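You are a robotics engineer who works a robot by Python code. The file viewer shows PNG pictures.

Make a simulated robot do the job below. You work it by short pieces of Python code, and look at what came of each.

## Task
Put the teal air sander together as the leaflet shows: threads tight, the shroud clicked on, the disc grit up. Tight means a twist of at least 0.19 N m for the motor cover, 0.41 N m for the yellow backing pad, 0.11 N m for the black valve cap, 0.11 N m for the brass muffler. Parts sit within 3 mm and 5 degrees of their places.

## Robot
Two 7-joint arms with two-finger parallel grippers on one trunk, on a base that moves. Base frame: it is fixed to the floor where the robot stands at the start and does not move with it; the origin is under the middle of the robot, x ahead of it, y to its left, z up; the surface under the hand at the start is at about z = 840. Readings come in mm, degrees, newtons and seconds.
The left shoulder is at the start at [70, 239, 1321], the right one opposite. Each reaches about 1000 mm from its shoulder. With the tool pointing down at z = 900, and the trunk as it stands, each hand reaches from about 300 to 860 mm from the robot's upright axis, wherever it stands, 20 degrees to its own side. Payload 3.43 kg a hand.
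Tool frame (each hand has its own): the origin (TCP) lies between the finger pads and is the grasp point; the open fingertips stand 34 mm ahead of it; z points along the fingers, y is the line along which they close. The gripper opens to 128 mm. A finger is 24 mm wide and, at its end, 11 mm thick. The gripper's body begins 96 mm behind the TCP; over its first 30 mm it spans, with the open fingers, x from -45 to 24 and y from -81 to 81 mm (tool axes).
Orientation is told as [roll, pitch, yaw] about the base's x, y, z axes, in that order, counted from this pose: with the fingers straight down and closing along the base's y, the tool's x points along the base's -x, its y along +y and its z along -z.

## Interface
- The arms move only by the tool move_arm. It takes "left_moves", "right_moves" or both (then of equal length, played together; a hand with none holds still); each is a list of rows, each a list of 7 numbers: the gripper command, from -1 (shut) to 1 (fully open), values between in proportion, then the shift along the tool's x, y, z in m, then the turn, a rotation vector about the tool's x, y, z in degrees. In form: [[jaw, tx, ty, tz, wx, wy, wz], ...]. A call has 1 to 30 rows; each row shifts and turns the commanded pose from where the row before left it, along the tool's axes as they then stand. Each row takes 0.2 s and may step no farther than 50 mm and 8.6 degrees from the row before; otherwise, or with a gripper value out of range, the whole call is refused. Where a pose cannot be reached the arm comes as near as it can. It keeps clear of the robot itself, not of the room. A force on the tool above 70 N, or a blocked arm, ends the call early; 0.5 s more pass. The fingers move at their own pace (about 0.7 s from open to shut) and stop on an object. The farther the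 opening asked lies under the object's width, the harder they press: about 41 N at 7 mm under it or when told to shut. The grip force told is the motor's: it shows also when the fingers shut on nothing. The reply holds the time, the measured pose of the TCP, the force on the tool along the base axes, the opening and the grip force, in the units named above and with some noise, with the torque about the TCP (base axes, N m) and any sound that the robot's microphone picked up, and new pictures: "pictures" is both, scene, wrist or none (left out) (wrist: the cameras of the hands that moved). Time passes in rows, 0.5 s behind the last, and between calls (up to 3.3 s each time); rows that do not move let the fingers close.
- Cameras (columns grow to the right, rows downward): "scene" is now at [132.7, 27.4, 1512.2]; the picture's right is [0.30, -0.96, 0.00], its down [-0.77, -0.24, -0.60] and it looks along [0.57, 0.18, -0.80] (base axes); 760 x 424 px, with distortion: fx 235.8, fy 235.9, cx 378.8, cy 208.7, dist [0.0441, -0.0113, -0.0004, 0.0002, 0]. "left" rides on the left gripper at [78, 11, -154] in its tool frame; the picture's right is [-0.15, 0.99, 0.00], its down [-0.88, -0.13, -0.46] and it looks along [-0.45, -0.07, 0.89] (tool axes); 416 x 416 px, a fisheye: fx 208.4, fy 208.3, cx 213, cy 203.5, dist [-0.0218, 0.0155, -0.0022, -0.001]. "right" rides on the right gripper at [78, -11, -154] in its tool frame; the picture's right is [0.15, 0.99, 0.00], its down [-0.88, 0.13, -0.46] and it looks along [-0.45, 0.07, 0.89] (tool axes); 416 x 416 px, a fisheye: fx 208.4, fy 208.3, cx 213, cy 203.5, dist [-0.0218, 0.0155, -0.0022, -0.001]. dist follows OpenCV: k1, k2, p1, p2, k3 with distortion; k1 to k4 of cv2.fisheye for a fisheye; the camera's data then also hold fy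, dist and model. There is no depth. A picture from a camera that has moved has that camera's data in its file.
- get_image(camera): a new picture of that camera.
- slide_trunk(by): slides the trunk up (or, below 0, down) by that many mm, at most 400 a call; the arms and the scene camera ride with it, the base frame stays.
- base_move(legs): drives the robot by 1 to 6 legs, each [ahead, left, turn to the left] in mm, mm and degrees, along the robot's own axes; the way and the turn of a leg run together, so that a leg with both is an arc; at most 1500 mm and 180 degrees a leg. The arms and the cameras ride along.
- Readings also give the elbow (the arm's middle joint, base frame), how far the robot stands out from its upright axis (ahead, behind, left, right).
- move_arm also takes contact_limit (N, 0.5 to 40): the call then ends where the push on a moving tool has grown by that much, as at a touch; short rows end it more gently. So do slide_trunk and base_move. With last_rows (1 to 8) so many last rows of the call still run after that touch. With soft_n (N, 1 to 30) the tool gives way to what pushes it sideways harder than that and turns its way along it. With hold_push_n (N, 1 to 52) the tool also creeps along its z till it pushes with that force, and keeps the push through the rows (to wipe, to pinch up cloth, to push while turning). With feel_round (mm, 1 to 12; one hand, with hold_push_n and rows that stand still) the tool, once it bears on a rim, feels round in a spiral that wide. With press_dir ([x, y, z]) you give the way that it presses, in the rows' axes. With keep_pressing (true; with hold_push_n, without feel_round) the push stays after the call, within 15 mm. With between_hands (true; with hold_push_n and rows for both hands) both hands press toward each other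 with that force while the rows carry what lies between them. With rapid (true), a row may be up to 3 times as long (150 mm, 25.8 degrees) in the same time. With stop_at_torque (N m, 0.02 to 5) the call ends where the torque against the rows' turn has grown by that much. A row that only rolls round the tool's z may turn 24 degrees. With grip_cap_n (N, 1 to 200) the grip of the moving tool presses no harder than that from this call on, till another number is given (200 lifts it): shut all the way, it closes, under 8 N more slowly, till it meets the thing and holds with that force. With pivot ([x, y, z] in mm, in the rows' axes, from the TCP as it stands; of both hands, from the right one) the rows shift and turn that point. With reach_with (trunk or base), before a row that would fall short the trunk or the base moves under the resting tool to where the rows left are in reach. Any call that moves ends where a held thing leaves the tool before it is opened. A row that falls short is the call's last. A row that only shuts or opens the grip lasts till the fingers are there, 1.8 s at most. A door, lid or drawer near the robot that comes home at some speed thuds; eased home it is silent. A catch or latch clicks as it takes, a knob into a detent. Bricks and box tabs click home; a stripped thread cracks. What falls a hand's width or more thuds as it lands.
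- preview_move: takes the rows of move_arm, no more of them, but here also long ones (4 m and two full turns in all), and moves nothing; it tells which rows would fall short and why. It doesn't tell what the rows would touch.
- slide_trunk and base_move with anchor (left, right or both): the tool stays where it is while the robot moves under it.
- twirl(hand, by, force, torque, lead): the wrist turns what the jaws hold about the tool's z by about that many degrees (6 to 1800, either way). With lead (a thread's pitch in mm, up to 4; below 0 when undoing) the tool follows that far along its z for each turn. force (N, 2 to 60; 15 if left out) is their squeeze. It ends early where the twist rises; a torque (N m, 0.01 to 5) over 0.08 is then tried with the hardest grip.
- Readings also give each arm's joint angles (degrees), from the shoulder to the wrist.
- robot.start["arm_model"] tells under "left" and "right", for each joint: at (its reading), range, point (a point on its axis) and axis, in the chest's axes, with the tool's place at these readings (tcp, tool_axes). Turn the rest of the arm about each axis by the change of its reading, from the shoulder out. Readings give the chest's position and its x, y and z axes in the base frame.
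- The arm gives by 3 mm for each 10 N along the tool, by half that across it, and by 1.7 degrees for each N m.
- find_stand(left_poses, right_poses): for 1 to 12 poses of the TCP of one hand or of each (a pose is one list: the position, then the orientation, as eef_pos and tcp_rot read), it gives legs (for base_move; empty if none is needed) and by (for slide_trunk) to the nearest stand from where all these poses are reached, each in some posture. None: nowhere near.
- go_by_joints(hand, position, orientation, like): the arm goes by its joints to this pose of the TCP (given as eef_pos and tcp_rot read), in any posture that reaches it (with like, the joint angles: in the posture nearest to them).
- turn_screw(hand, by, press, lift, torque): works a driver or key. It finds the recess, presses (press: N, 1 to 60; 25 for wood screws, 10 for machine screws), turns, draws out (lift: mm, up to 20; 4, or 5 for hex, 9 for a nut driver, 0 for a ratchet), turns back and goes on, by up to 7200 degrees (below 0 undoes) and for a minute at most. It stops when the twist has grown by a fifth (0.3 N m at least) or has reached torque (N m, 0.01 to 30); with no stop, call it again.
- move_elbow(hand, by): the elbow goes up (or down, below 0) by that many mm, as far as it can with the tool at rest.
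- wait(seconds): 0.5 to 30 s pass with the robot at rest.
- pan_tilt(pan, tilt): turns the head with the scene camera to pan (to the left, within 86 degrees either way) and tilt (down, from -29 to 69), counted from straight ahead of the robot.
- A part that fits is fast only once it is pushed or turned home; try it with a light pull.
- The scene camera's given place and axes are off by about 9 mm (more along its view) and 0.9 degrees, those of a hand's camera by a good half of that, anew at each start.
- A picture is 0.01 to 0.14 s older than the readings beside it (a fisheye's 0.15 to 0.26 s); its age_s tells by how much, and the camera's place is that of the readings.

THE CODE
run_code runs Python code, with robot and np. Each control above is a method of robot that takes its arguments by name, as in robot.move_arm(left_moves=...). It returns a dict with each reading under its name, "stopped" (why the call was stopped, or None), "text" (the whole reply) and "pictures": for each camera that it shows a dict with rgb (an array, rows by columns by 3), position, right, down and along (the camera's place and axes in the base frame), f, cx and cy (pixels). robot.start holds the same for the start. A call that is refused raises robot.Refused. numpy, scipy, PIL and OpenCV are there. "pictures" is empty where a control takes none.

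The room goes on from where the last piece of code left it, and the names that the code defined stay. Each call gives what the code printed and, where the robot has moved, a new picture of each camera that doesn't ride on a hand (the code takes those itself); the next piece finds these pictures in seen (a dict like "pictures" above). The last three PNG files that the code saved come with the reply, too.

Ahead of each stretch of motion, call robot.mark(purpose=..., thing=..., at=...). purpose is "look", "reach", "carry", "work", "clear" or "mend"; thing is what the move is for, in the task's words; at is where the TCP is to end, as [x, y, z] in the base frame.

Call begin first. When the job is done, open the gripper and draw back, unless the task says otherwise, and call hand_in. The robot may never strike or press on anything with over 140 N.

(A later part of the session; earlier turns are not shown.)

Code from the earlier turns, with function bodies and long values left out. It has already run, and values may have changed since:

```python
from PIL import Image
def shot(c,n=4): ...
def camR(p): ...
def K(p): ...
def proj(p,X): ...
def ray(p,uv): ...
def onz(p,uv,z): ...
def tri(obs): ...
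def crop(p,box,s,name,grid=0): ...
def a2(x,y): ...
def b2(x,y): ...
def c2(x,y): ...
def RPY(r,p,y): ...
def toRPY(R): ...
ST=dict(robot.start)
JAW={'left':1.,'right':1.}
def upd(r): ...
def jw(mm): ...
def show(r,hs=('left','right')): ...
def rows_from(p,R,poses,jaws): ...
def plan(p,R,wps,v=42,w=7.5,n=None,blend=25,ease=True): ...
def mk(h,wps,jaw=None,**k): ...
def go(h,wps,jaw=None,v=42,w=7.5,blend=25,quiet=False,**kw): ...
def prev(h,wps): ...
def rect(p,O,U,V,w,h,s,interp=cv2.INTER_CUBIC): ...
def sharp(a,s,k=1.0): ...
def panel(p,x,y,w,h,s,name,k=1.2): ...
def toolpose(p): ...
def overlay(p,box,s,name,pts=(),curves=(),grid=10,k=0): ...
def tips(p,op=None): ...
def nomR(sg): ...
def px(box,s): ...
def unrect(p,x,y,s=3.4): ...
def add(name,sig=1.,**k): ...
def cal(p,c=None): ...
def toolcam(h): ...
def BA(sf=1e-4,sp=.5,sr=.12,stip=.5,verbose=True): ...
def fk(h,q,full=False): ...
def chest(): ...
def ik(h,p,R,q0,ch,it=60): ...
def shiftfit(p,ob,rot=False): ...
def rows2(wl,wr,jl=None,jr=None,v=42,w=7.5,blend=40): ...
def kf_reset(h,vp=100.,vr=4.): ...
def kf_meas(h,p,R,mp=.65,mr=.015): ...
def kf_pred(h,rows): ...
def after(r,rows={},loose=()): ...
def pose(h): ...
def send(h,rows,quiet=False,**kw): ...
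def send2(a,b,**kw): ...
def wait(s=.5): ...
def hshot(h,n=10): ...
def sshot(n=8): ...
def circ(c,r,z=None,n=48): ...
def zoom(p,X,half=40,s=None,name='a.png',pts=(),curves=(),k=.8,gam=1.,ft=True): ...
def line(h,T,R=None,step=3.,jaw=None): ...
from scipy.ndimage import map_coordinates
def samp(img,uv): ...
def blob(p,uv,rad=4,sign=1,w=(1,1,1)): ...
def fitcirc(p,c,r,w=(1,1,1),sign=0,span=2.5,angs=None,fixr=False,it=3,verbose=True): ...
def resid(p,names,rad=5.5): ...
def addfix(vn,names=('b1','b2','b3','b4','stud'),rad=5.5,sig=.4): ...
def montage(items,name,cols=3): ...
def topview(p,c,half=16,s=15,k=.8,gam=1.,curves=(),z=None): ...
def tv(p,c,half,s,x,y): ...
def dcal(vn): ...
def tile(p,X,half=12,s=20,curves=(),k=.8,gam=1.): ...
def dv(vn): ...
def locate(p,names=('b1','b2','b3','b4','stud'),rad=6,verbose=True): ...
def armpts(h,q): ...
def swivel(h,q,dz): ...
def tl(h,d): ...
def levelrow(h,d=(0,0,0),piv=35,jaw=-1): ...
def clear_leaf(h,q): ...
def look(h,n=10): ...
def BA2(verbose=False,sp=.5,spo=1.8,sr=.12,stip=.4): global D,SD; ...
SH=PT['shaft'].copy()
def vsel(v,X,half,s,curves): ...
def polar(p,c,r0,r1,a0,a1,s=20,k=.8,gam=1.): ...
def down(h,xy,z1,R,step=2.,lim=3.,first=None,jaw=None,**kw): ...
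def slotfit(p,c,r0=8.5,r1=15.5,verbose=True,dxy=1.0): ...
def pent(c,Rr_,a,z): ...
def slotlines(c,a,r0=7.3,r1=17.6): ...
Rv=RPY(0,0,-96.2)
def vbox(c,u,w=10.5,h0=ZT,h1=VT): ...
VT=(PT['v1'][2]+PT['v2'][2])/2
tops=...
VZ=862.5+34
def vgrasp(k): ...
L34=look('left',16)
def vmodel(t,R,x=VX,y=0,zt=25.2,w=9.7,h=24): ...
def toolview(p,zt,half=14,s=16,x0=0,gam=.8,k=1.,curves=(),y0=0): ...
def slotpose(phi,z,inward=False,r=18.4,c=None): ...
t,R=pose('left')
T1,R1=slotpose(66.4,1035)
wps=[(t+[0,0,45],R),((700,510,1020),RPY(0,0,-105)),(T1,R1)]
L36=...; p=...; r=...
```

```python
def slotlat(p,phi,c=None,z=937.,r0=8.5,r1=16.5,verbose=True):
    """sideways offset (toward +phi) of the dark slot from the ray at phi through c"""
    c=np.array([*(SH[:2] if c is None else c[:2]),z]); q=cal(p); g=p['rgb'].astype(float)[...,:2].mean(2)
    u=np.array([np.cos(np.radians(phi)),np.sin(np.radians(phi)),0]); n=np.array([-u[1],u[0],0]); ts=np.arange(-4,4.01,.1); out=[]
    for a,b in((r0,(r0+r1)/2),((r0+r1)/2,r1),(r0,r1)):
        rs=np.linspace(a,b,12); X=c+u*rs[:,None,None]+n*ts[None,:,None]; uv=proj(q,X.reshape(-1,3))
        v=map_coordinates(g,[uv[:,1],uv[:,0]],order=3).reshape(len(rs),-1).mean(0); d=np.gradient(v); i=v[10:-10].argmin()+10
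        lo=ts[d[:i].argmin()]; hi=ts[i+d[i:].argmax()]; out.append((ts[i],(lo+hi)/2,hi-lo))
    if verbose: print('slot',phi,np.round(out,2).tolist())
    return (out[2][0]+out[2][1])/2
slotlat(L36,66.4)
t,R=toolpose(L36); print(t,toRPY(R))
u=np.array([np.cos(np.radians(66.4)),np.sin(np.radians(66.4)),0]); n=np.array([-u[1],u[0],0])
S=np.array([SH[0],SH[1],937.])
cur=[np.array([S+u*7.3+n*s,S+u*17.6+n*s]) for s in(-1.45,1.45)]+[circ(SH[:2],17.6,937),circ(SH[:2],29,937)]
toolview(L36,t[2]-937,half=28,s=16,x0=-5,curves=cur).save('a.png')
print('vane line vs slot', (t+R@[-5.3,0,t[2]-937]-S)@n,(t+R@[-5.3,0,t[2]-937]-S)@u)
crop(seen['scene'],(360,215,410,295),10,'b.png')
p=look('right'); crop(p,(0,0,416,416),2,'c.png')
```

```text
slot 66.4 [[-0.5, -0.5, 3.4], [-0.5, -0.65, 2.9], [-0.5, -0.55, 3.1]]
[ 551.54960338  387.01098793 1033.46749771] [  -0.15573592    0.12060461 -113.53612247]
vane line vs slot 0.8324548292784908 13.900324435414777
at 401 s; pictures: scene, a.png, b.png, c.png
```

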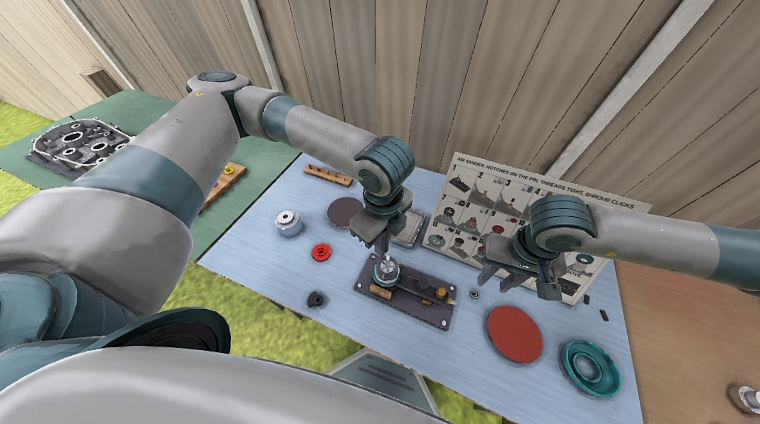

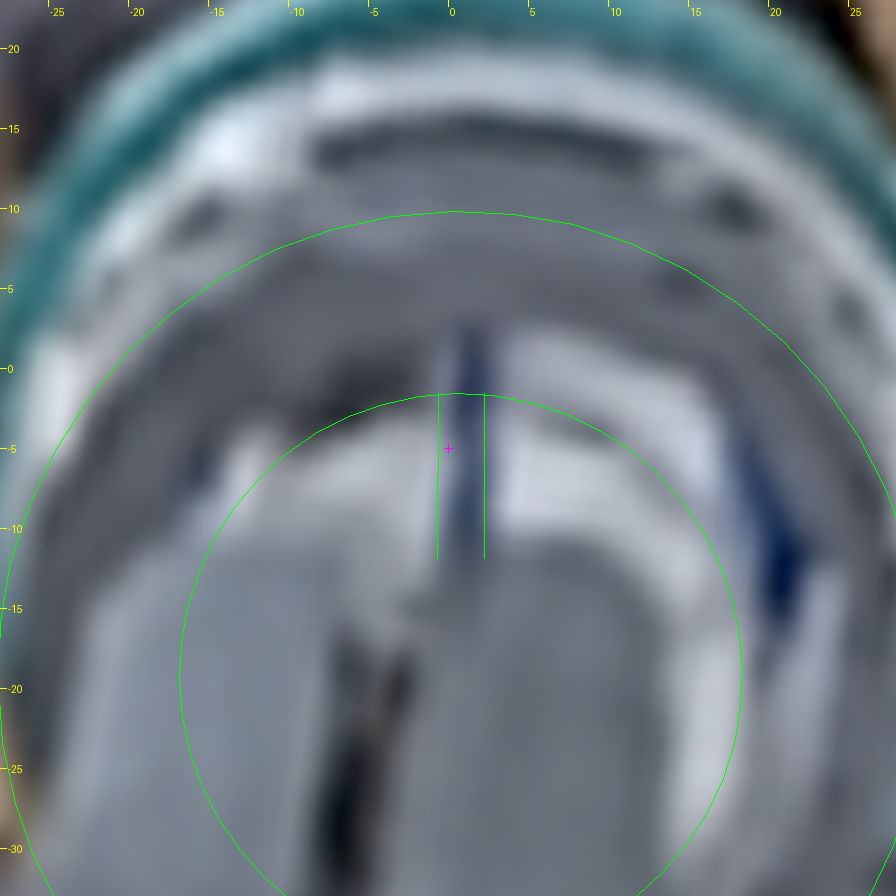

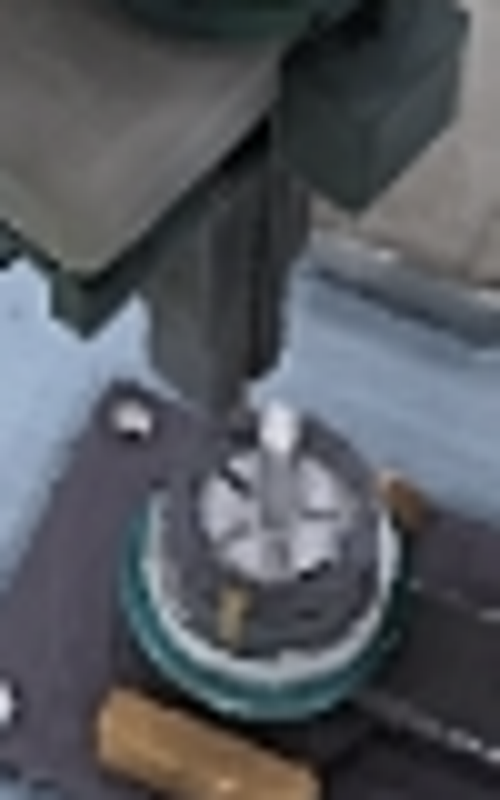

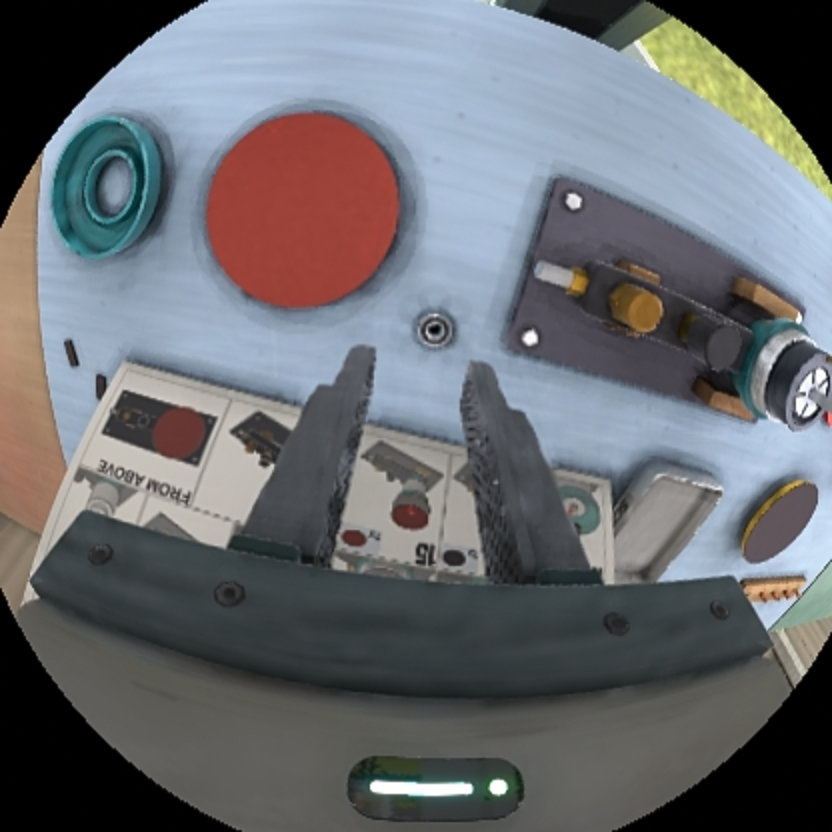

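```python
def un(phi):
    u=np.array([np.cos(np.radians(phi)),np.sin(np.radians(phi)),0]); return u,np.array([-u[1],u[0],0])
u,n=un(66.4)
T,R=slotpose(66.4,992); T=T+n*(-.52)
r=go('left',[(T+[0,0,20],R),(T,R)],v=16,blend=5)
wait(); t,Q=pose('left'); print('settled',t.round(2),toRPY(Q).round(2),'lat err',(t+Q@[-5.3,0,49.5]-T)@n)
r=down('left',T[:2],972.5,R,step=2.,lim=2.5)
print(r['stopped'],r.get('sound'))
```

```text
t 402.5 stopped None
  left [551.0, 386.3, 993.4] [0.3, 0.0, -113.7] F [0.1, 0.0, 0.2] T [-0.02, 0.01, 0.0] open 1.9 grip 24.2 J [77.3, 29.4, -94.5, 136.1, 74.1, -90.8, -6.6]
  > left joints allow a turn about the tool's z of: [170.0, -180.0]
  est [552.  386.1 992.4] [   0.1   -0.  -113.6]
settled [551.7  386.1  992.59] [   0.11   -0.   -113.64] lat err 0.5037232202447426
t 405.8 stopped None
  left [552.6, 383.9, 975.0] [0.1, 0.0, -113.8] F [-1.3, 0.6, 0.7] T [-0.01, 0.06, -0.01] open 1.9 grip 23.9 J [75.5, 29.3, -95.8, 134.7, 71.7, -89.9, -7.7]
  > left joints allow a turn about the tool's z of: [170.0, -190.0]
  est [552.4 385.5 973.1] [   0.    -0.  -113.6]
None None
at 406 s; pictures: scene
```

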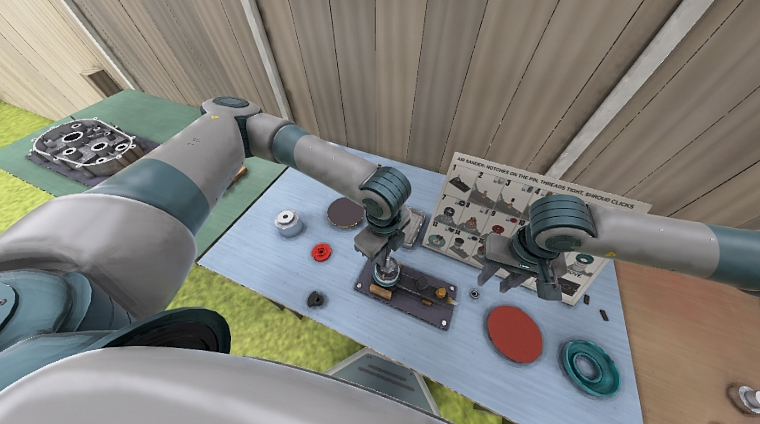

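```python
wait(); print(ST['left_mean force'],pose('left')[0])
p=hshot('right'); crop(p,(360,150,416,240),10,'a.png'); p=sshot(); crop(p,(360,225,410,295),12,'b.png')
p=hshot('left'); toolview(p,36,half=24,s=16,x0=5).save('c.png')
```

```text
[-1.71, 0.41, -0.07] [552.46340535 385.25079871 973.41755694]
at 406 s; pictures: scene, a.png, b.png, c.png
```

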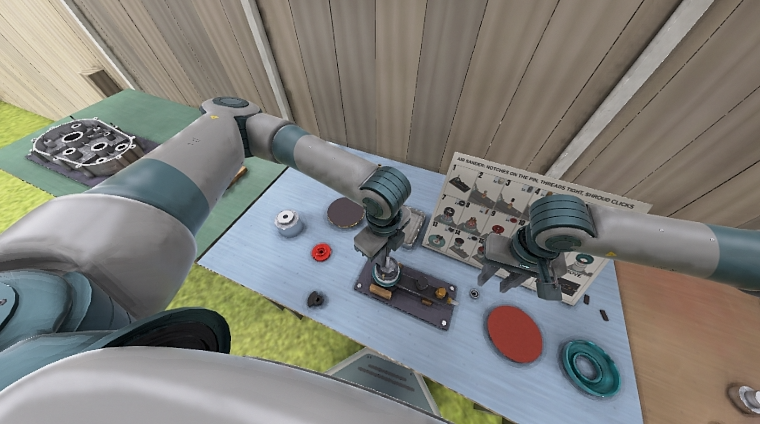

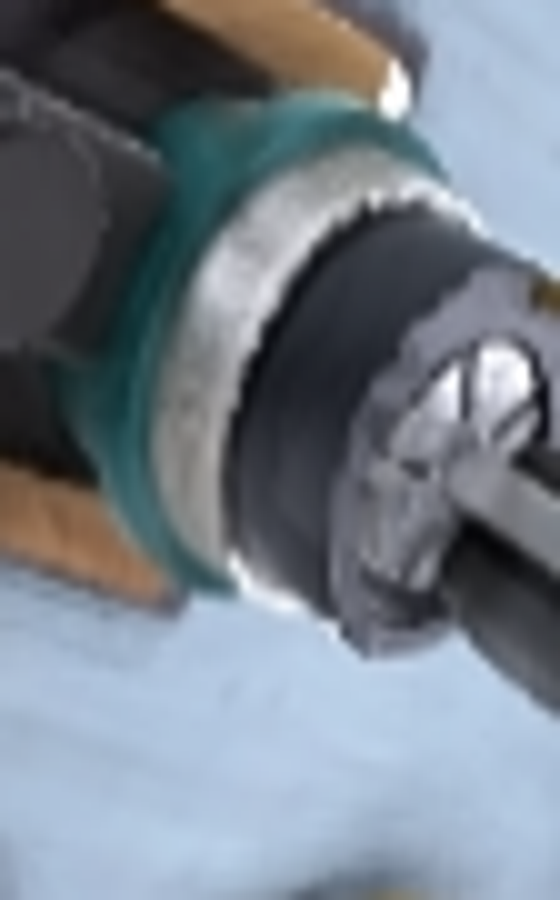

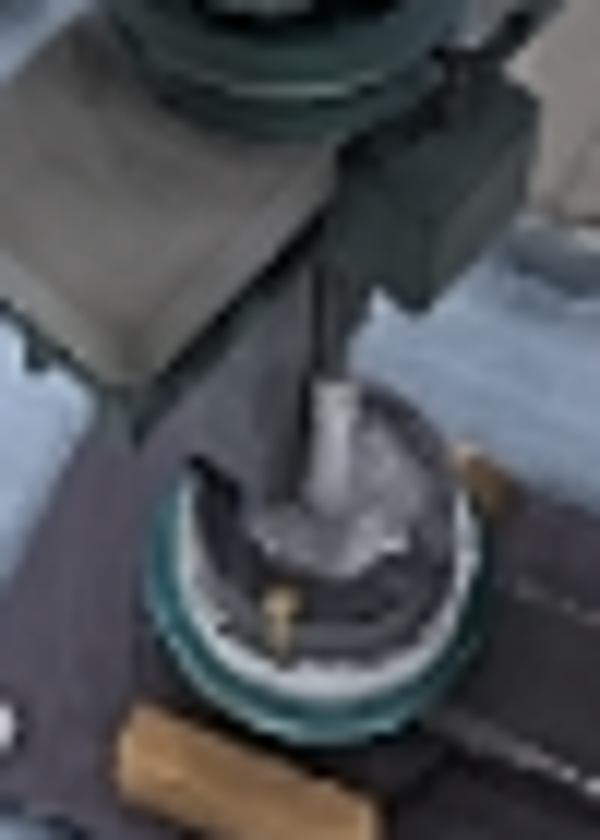

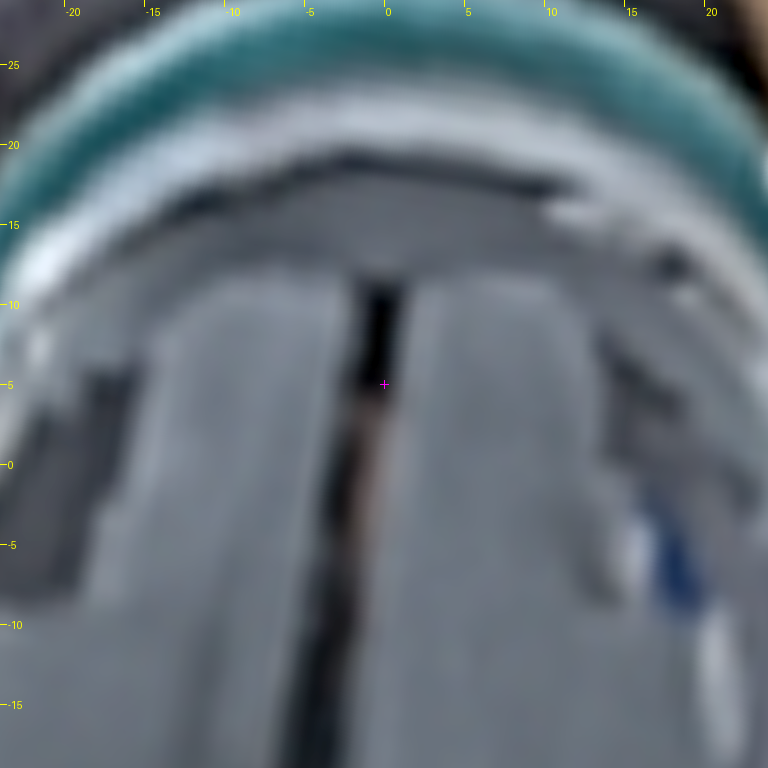

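```python
t,R=pose('left')
robot.mark(purpose='clear',thing='vane 1',at=list(t+u*6+[0,0,55]))
r=send('left',[[jw(9),0,0,0,0,0,0]],quiet=True)
r=go('left',[(t+[0,0,12],R),(t+u*6+[0,0,55],R)],v=25,blend=6)
p=look('left'); L37=p; t,R=toolpose(p)
toolview(p,t[2]-937,half=28,s=16,x0=-10).save('a.png')
slotfit(p,[SH[0],SH[1],937])
q=hshot('right'); crop(q,(375,160,416,230),12,'b.png')
```

```text
t 408.1 stopped None
  left [554.9, 391.0, 1029.0] [0.0, 0.0, -113.8] F [-0.1, 0.3, 0.6] T [-0.02, -0.03, 0.01] open 9.8 grip 0.0 J [81.7, 30.3, -91.9, 137.1, 80.5, -91.2, -6.8]
  > left joints allow a turn about the tool's z of: [160.0, -180.0]
  est [ 554.9  390.8 1028.5] [   0.     0.  -113.7]
slots [543.67 368.77 937.  ] 60.9 -17.1
at 409 s; pictures: scene, a.png, b.png
```

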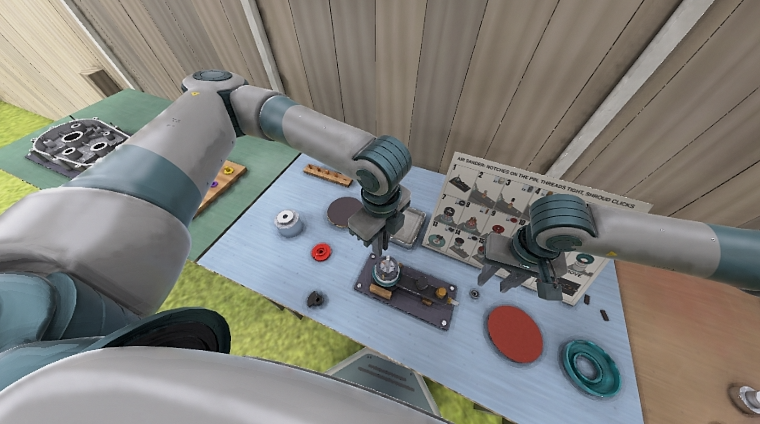

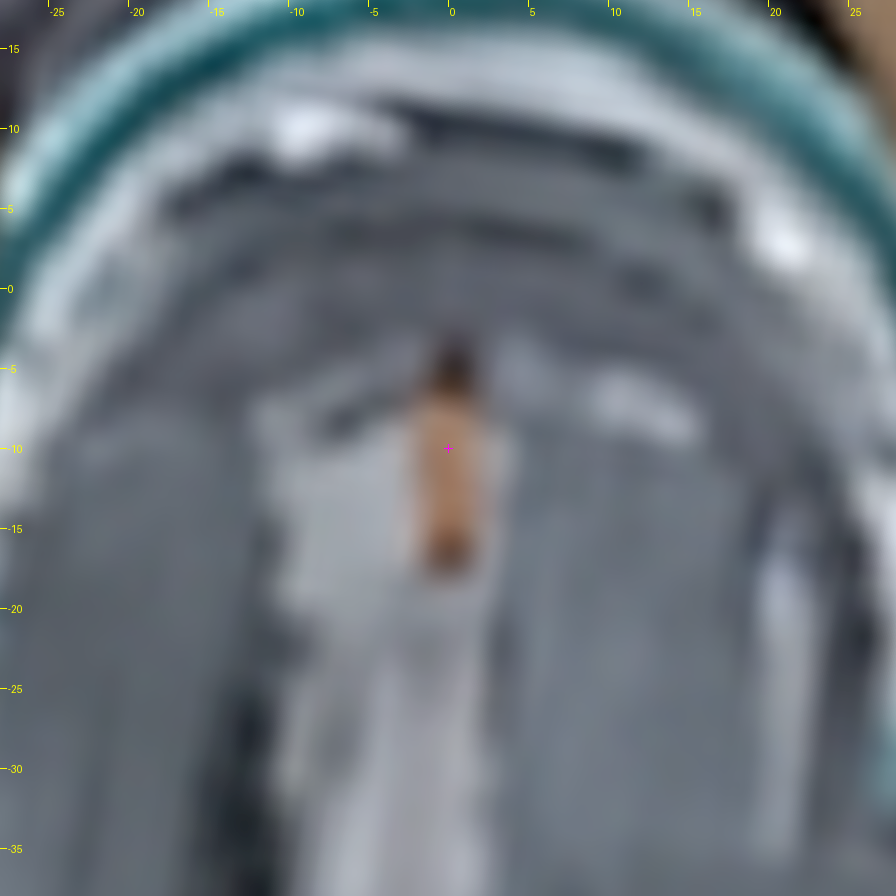

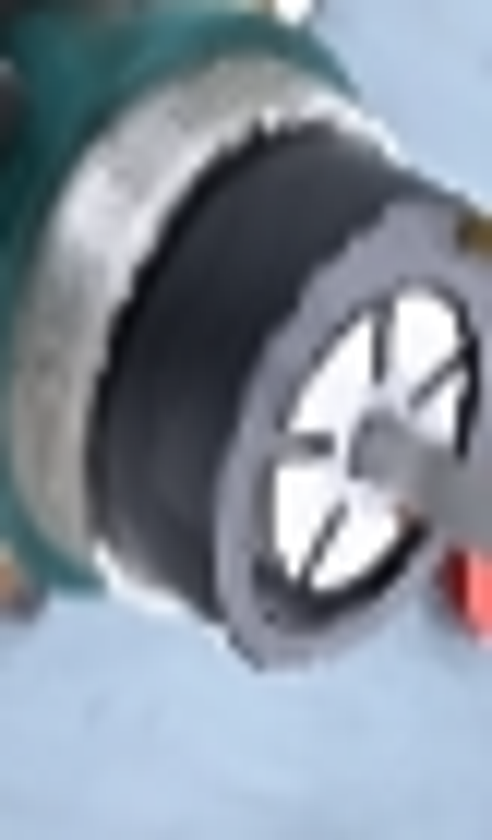

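```python
def vane_x(p,verbose=True):
    t,R=toolpose(p); zt=t[2]-VT; q=cal(p); xs=np.arange(-25,25,.1); ys=np.arange(-5,5.01,.1)
    X=t+xs[:,None,None]*R[:,0]+ys[None,:,None]*R[:,1]+zt*R[:,2]; v=samp(p['rgb'],proj(q,X.reshape(-1,3))).reshape(len(xs),len(ys),3)
    return xs,ys,v
def to_vane(k,vx):
    G=np.array([*(tops[k][:2]-(Rv@[vx,0,0])[:2]),VZ]); t,R=pose('left')
    wps=[((t[0]*.55+G[0]*.45,t[1]*.55+G[1]*.45,max(t[2]-20,1000)),RPY(0,0,(toRPY(R)[2]-96.2)/2 if toRPY(R)[2]<60 else -180)),(G+[0,0,40],Rv),(G,Rv)]
    return G,wps
G,wps=to_vane(1,-5.3)
r=prev('left',wps)
if 'every row' in r['text']:
    robot.mark(purpose='reach',thing='vane 2',at=list(G))
    r=go('left',wps,jaw=jw(16),blend=18)
    p=look('left'); L38=p; t,R=toolpose(p)
    montage([toolview(L34,toolpose(L34)[0][2]-VT,half=16,s=16,x0=-3),toolview(p,t[2]-VT,half=16,s=16,x0=-3)],'a.png')
```

```text
every row is in reach
t 411.8 stopped None
  left [871.0, 673.1, 897.8] [-0.2, 0.1, -96.4] F [-0.7, -0.3, 0.3] T [0.02, 0.0, 0.0] open 16.3 grip 0.1 J [73.9, 41.2, -90.7, 67.7, 82.8, -75.0, -68.8]
  > left joints allow a turn about the tool's z of: [100.0, -240.0]
  est [871.  673.1 897.5] [ -0.1   0.1 -96.3]
at 412 s; pictures: scene, a.png
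```

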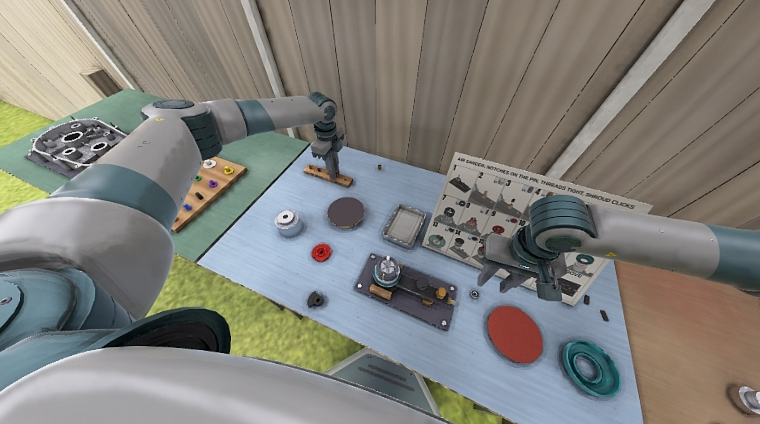

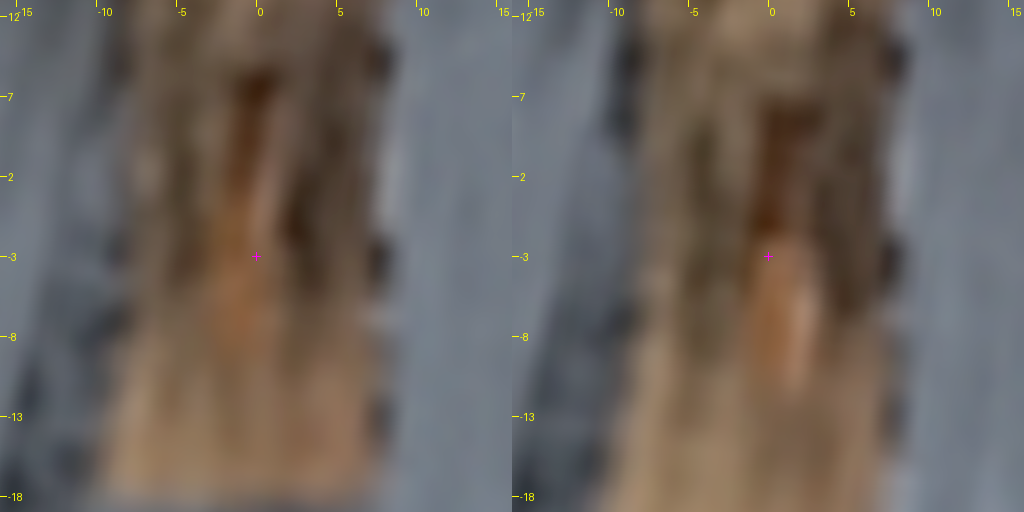

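```python
def take_and_bring(k,phi,vx,inward=False,z=1035,via=(700,510,1020)):
    t,R=pose('left'); T1,R1=slotpose(phi,z,inward,r=13.0+abs(vx)); y1=phi if inward else phi-180
    if y1>70: y1-=360
    ym=(-96.2+y1)/2
    wps=[(t+[0,0,45],R),(via,RPY(0,0,ym)),(T1,R1)]
    r=prev('left',wps)
    if 'every row' not in r['text']: return None
    robot.mark(purpose='reach',thing=f'vane {k+1}',at=list(t))
    r=send('left',[[-1,0,0,0,0,0,0]],grip_cap_n=20); t,R=pose('left')
    robot.mark(purpose='carry',thing=f'vane {k+1} to its rotor slot',at=list(T1*[1,1,0]+[0,0,975]))
    p0=t+[0,0,16]; rows=line('left',p0,R,step=8); wps[0]=(t+[0,0,45],R)
    ps=plan(p0,R,wps); rows+=rows_from(p0,R,ps,[-1]*len(ps))
    r=send('left',rows); return look('left')
def showslot(p,phi,name='a.png',x0=-5):
    t,R=toolpose(p); u,n=un(phi); S=np.array([SH[0],SH[1],937.])
    cur=[np.array([S+u*7.3+n*s,S+u*17.6+n*s]) for s in(-1.45,1.45)]+[circ(SH[:2],17.6,937),circ(SH[:2],29,937)]
    toolview(p,t[2]-937,half=28,s=16,x0=x0,curves=cur).save(name)
p=take_and_bring(1,138.4,-6.6,via=(680,520,1020))
if p is not None:
    L39=p; showslot(p,138.4); slotlat(p,138.4); locate(p); print(pose('left')[0])
```

```text
every row is in reach
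t 413.3 stopped None
  left [871.3, 673.2, 897.6] [-0.3, 0.1, -96.4] F [-0.1, -0.2, 0.0] T [-0.01, 0.04, -0.01] open 2.1 grip 34.4 J [73.9, 41.1, -90.7, 67.4, 82.9, -75.1, -69.0]
  > left joints allow a turn about the tool's z of: [100.0, -240.0]
  est [871.  673.2 896.9] [ -0.2   0.1 -96.4]
t 417.0 stopped None
  left [530.9, 382.5, 1034.1] [0.1, -0.2, -41.5] F [-0.2, 0.0, 0.2] T [-0.01, 0.04, 0.0] open 1.9 grip 21.7 J [79.1, 27.6, -88.6, 140.6, 80.6, -95.3, 70.9]
  > left joints allow a turn about the tool's z of: [240.0, -100.0]
  est [ 530.7  382.5 1034.3] [  0.1  -0.1 -41.5]
slot 138.4 [[-0.1, -0.05, 3.1], [-0.5, -0.6, 2.8], [-0.3, -0.4, 2.8]]
shift [ 0.96 -0.32  0.15] ['b2', 'b4'] [ 0.   0.1 -0.1 -0.2]
[ 530.49934761  382.24782521 1033.9049883 ]
at 417 s; pictures: scene, a.png
```

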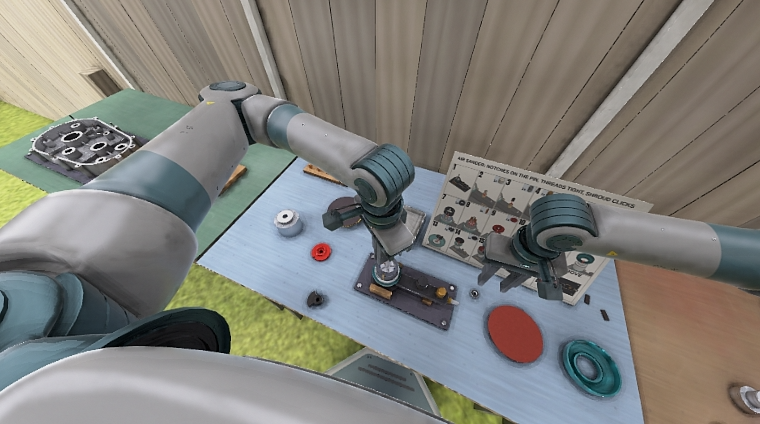

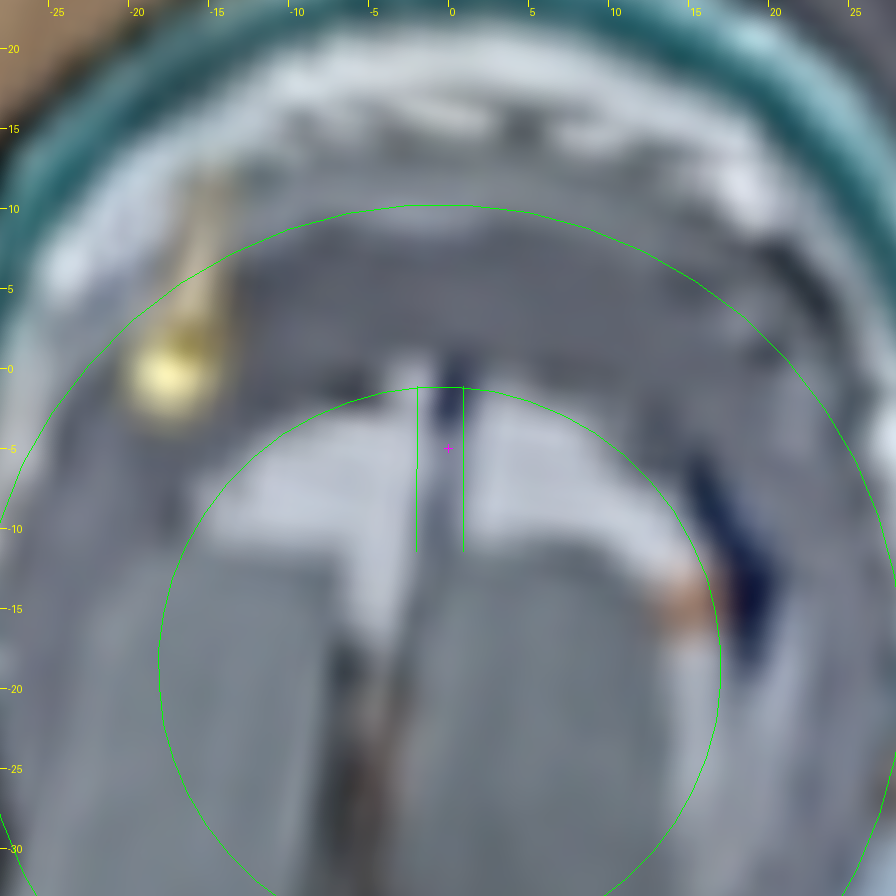

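```python
def insert(p,phi,lat,dr,zend,inward=False):
    t,Q=toolpose(p); u,n=un(phi); S=np.array([SH[0],SH[1],937.]); P=t+Q[:,2]*(t[2]-937)
    T=S+u*((P-S)@u+dr)+n*lat; T[2]=992; R=RPY(0,0,phi if inward else phi-180); print('target',T.round(2),'r',round((T-S)@u,2))
    r=go('left',[(T+[0,0,20],R),(T,R)],v=16,blend=5,quiet=True)
    r=down('left',T[:2],zend,R,step=2.,lim=2.5); wait(); print('force',ST['left_mean force'],pose('left')[0].round(2))
    return r
r=insert(L39,138.4,-.35,.3,979.5)
```

```text
target [530.45 382.29 992.  ] r 19.07
t 420.7 stopped None
  left [531.4, 381.7, 979.2] [-0.1, -0.1, -41.4] F [0.2, 0.8, 1.3] T [-0.01, 0.01, -0.03] open 1.9 grip 21.9 J [73.3, 28.2, -93.4, 138.2, 71.4, -93.5, 68.3]
  > left joints allow a turn about the tool's z of: [250.0, -110.0]
  est [530.7 382.1 979.4] [ -0.   -0.  -41.6]
force [-0.26, 0.16, 0.3] [530.82 382.1  979.46]
at 421 s; pictures: scene
```

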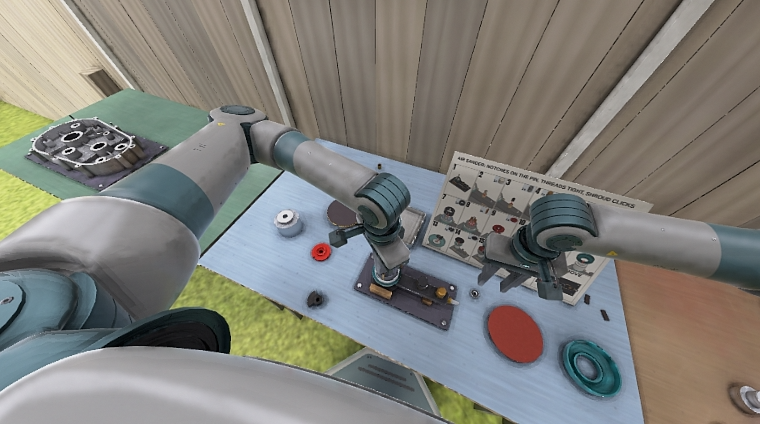

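```python
def release_vane(k,phi,rise=50,out=6):
    t,R=pose('left'); u,n=un(phi)
    robot.mark(purpose='clear',thing=f'vane {k+1}',at=list(t+u*out+[0,0,rise]))
    send('left',[[jw(9),0,0,0,0,0,0]],quiet=True)
    go('left',[(t+[0,0,12],R),(t+u*out+[0,0,rise],R)],v=25,blend=6)
    return look('left')
p=release_vane(1,138.4); L40=p; t,R=toolpose(p)
toolview(p,t[2]-937,half=28,s=16,x0=-10).save('a.png')
q=hshot('right'); crop(q,(375,160,416,230),12,'b.png')
```

```text
t 423.5 stopped None
  left [524.2, 385.6, 1028.1] [0.2, -0.1, -41.4] F [-0.3, -0.2, -0.2] T [-0.01, -0.03, 0.04] open 9.8 grip 0.0 J [78.3, 28.0, -89.5, 141.4, 79.3, -95.0, 71.2]
  > left joints allow a turn about the tool's z of: [240.0, -100.0]
  est [ 525.8  386.  1029.1] [  0.   -0.  -41.5]
at 424 s; pictures: scene, a.png, b.png
```

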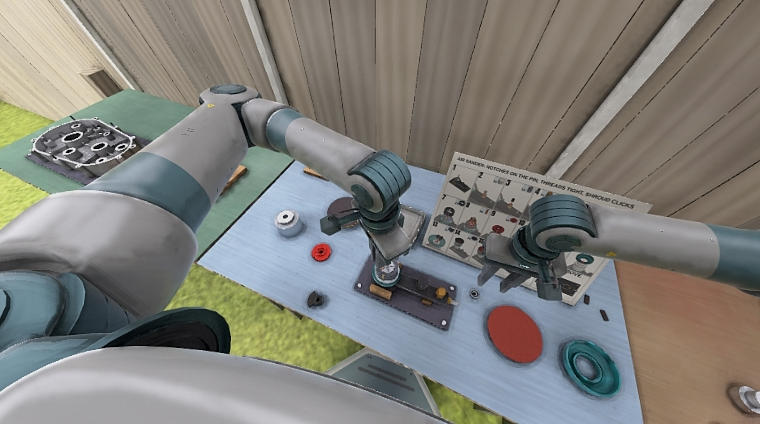

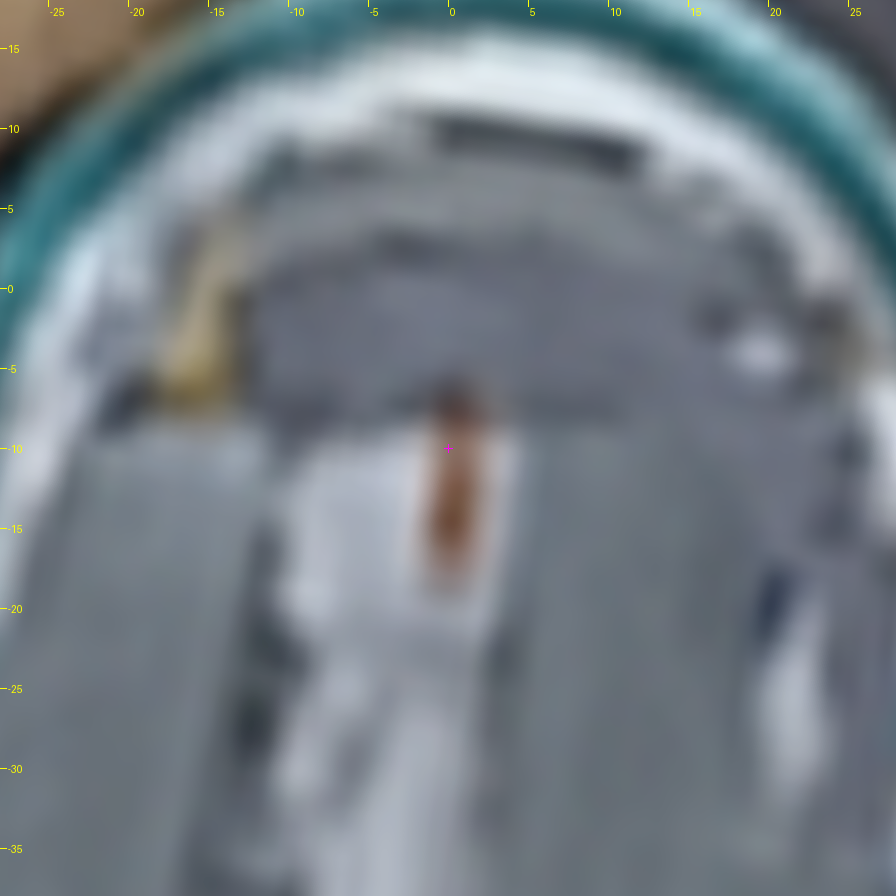

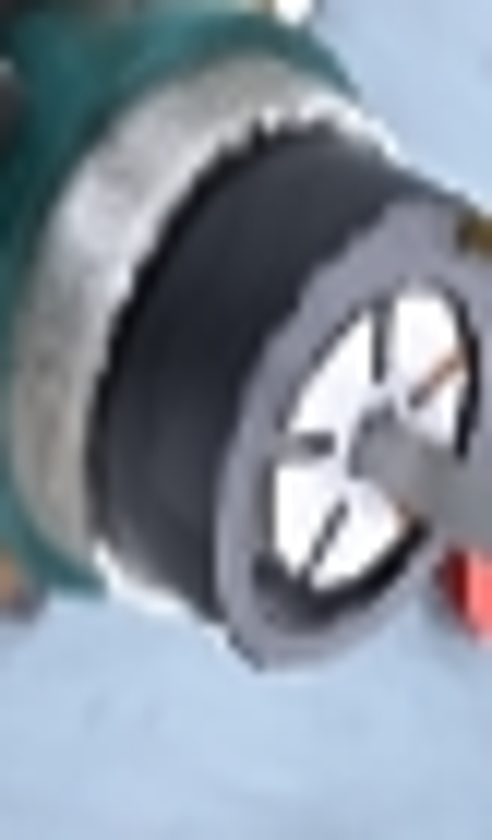

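```python
G,wps=to_vane(2,-5.3)
wps=[((600,445,1035),RPY(0,0,-55))]+wps
r=prev('left',wps)
if 'every row' in r['text']:
    robot.mark(purpose='reach',thing='vane 3',at=list(G))
    r=go('left',wps,jaw=jw(16),blend=18)
    p=look('left'); L41=p; t,R=toolpose(p)
    montage([toolview(L38,toolpose(L38)[0][2]-VT,half=16,s=16,x0=-3),toolview(p,t[2]-VT,half=16,s=16,x0=-3)],'a.png')
```

```text
every row is in reach
t 428.0 stopped None
  left [874.0, 709.8, 896.3] [-0.3, 0.0, -96.3] F [0.0, 0.1, 0.1] T [0.01, -0.03, -0.02] open 16.0 grip 0.1 J [73.3, 42.6, -89.6, 63.9, 83.5, -74.8, -74.2]
  > left joints allow a turn about the tool's z of: [90.0, -250.0]
  est [874.1 710.1 896.3] [ -0.2   0.  -96.3]
at 428 s; pictures: scene, a.png
```

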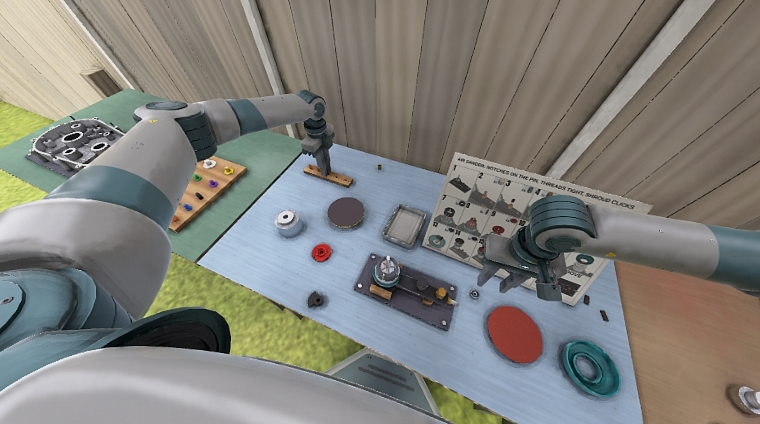

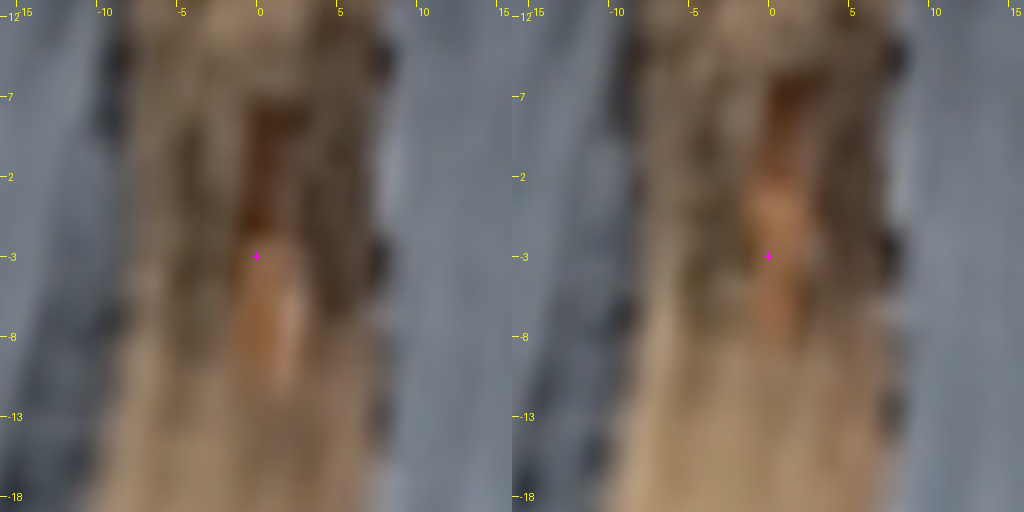

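```python
def take_and_bring2(k,phi,vx,dx,mid,z=1035):
    t,R=pose('left'); t=t+R[:,0]*dx; T1,R1=slotpose(phi,z,False,r=13.3+abs(vx))
    wps=[(t+[0,0,45],R)]+mid(T1,R1)+[(T1,R1)]
    p0=t+[0,0,16]; ps=plan(p0,R,wps,blend=14); rows=rows_from(p0,R,ps,[-1]*len(ps))
    S=np.array(SH[:2]); 
    cl=min(max(np.linalg.norm((a+Q@[vx,0,49.5])[:2]-S)-9,(a[2]-49.5)-994) for a,Q in ps); print('rows',len(rows),'clear',round(cl,1))
    r=prev('left',wps)
    if 'every row' not in r['text'] or cl<3: return None
    robot.mark(purpose='reach',thing=f'vane {k+1}',at=list(t))
    pre=[[JAW['left'],dx/1000,0,0,0,0,0],[JAW['left'],0,0,0,0,0,0]] if abs(dx)>.4 else []
    r=send('left',pre+[[-1,0,0,0,0,0,0]],grip_cap_n=20); t,R=pose('left')
    robot.mark(purpose='carry',thing=f'vane {k+1} to its rotor slot',at=list(T1*[1,1,0]+[0,0,975]))
    p0=t+[0,0,16]; rows=line('left',p0,R,step=8); wps[0]=(t+[0,0,45],R)
    ps=plan(p0,R,wps,blend=14); rows+=rows_from(p0,R,ps,[-1]*len(ps))
    r=send('left',rows); return look('left')
p=take_and_bring2(2,210.4,-5.3,1.7,lambda T1,R1:[((690,520,1040),RPY(0,0,-30)),((570,390,1056),RPY(0,0,18)),(T1*[1,1,0]+[0,0,1054],R1)])
if p is not None:
    L42=p; showslot(p,210.4); slotlat(p,210.4); locate(p); print(pose('left')[0])
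```

```text
rows 20 clear 4.3
every row is in reach
t 429.7 stopped None
  left [874.8, 711.7, 896.9] [-0.4, -0.1, -96.3] F [-0.7, 0.3, 1.1] T [-0.01, 0.02, -0.02] open 2.0 grip 27.1 J [73.3, 42.4, -89.5, 63.2, 83.7, -75.0, -74.8]
  > left joints allow a turn about the tool's z of: [90.0, -250.0]
  est [874.6 711.7 896.3] [ -0.2  -0.  -96.3]
t 435.5 stopped None
  left [528.0, 360.9, 1034.9] [0.0, -0.1, 30.5] F [0.8, 0.7, 0.0] T [-0.05, -0.01, 0.0] open 2.1 grip 20.8 J [78.4, 24.1, -88.5, 138.9, 80.2, -95.9, 144.5]
  > left joints allow a turn about the tool's z of: [320.0, -30.0]
  est [ 528.1  360.8 1034.9] [ 0.  -0.1 30.5]
slot 210.4 [[0.3, 0.5, 3.0], [-0.4, -0.2, 2.8], [0.0, 0.1, 3.0]]
code21:10: RuntimeWarning: divide by zero encountered in divide
  bg=np.median(a[(d>rad)&(d<rad+1.5)]); pk=np.percentile(a[d<rad],75); W=np.clip((a-bg)/(pk-bg)-.25,0,.5)*(d<rad+.5)
code21:10: RuntimeWarning: invalid value encountered in divide
  bg=np.median(a[(d>rad)&(d<rad+1.5)]); pk=np.percentile(a[d<rad],75); W=np.clip((a-bg)/(pk-bg)-.25,0,.5)*(d<rad+.5)
Traceback (most recent call last):
  File "code109", line 18, in <module>
    L42=p; showslot(p,210.4); slotlat(p,210.4); locate(p); print(pose('left')[0])
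                                                ~~~~~~^^^
  File "code36", line 6, in locate
    u=proj(q,PT[n])[0]; b=blob(p,u,rad)
                          ~~~~^^^^^^^^^
  File "code21", line 8, in blob
    u0,v0=int(round(uv[0])),int(round(uv[1])); R_=int(rad+3)
              ~~~~~^^^^^^^
ValueError: cannot convert float NaN to integer
at 436 s; pictures: scene, a.png
```

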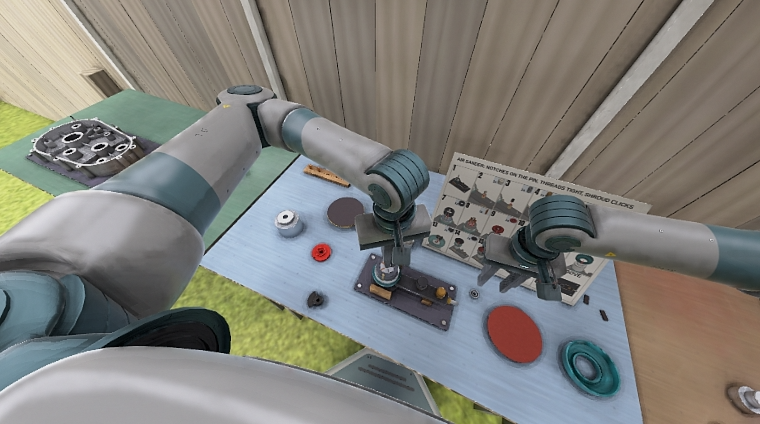

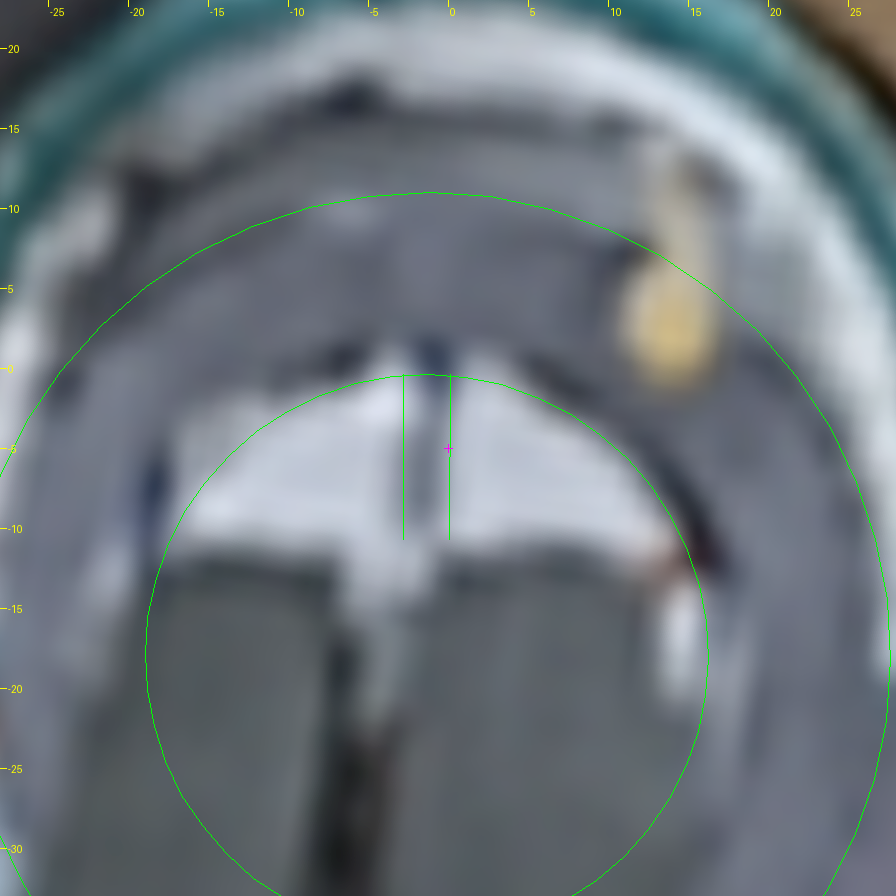

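```python
r=insert(L42,210.4,.05,.4,979.5)
if not r['stopped']:
    p=release_vane(2,210.4,rise=56,out=5); L43=p; t,R=toolpose(p)
    toolview(p,t[2]-937,half=28,s=16,x0=-10).save('a.png')
    q=hshot('right'); crop(q,(375,160,416,230),12,'b.png')
```

```text
target [528.6 360.  992. ] r 18.43
t 438.8 stopped stopped in row 5 (left hand): the force on the tool changed by as much as was asked; the commanded pose now lies on the row's line, as far along as the tool got
  left [530.4, 359.9, 988.7] [0.0, -0.1, 30.4] F [0.4, -0.1, 0.1] T [-0.02, 0.0, 0.0] open 2.1 grip 20.9 J [73.5, 24.6, -92.5, 136.7, 72.6, -94.5, 142.2]
  > left joints allow a turn about the tool's z of: [340.0, -30.0]
  > stopped in row 5 (left hand): the force on the tool changed by as much as was asked; the commanded pose now lies on the row's line, as far along as the tool got
  est [530.4 359.9 988.7] [ 0.  -0.1 30.4]
force [0.48, 0.57, -0.05] [530.4  359.95 988.75]
at 439 s; pictures: scene
```

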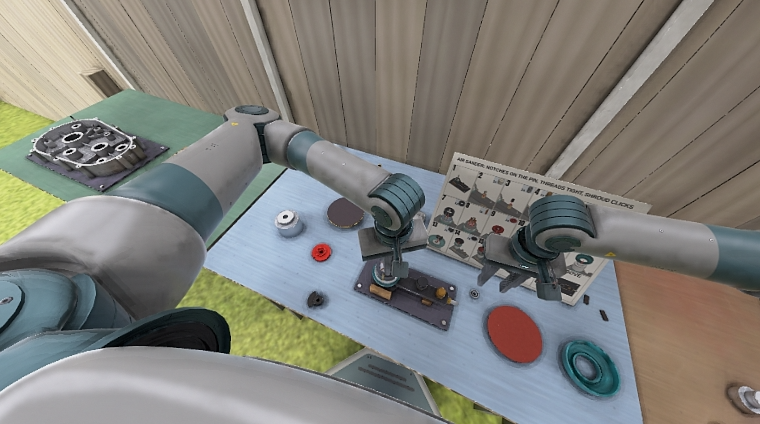

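```python
p=hshot('left'); L44=p; t,R=toolpose(p); print(t,toRPY(R))
showslot(p,210.4); 
q=hshot('right'); crop(q,(380,160,416,220),14,'b.png'); s=sshot(); crop(s,(365,240,410,295),14,'c.png')
```

```text
[530.11162568 360.32834746 987.9683619 ] [-0.03019598 -0.06112086 30.42378372]
at 439 s; pictures: a.png, b.png, c.png
```

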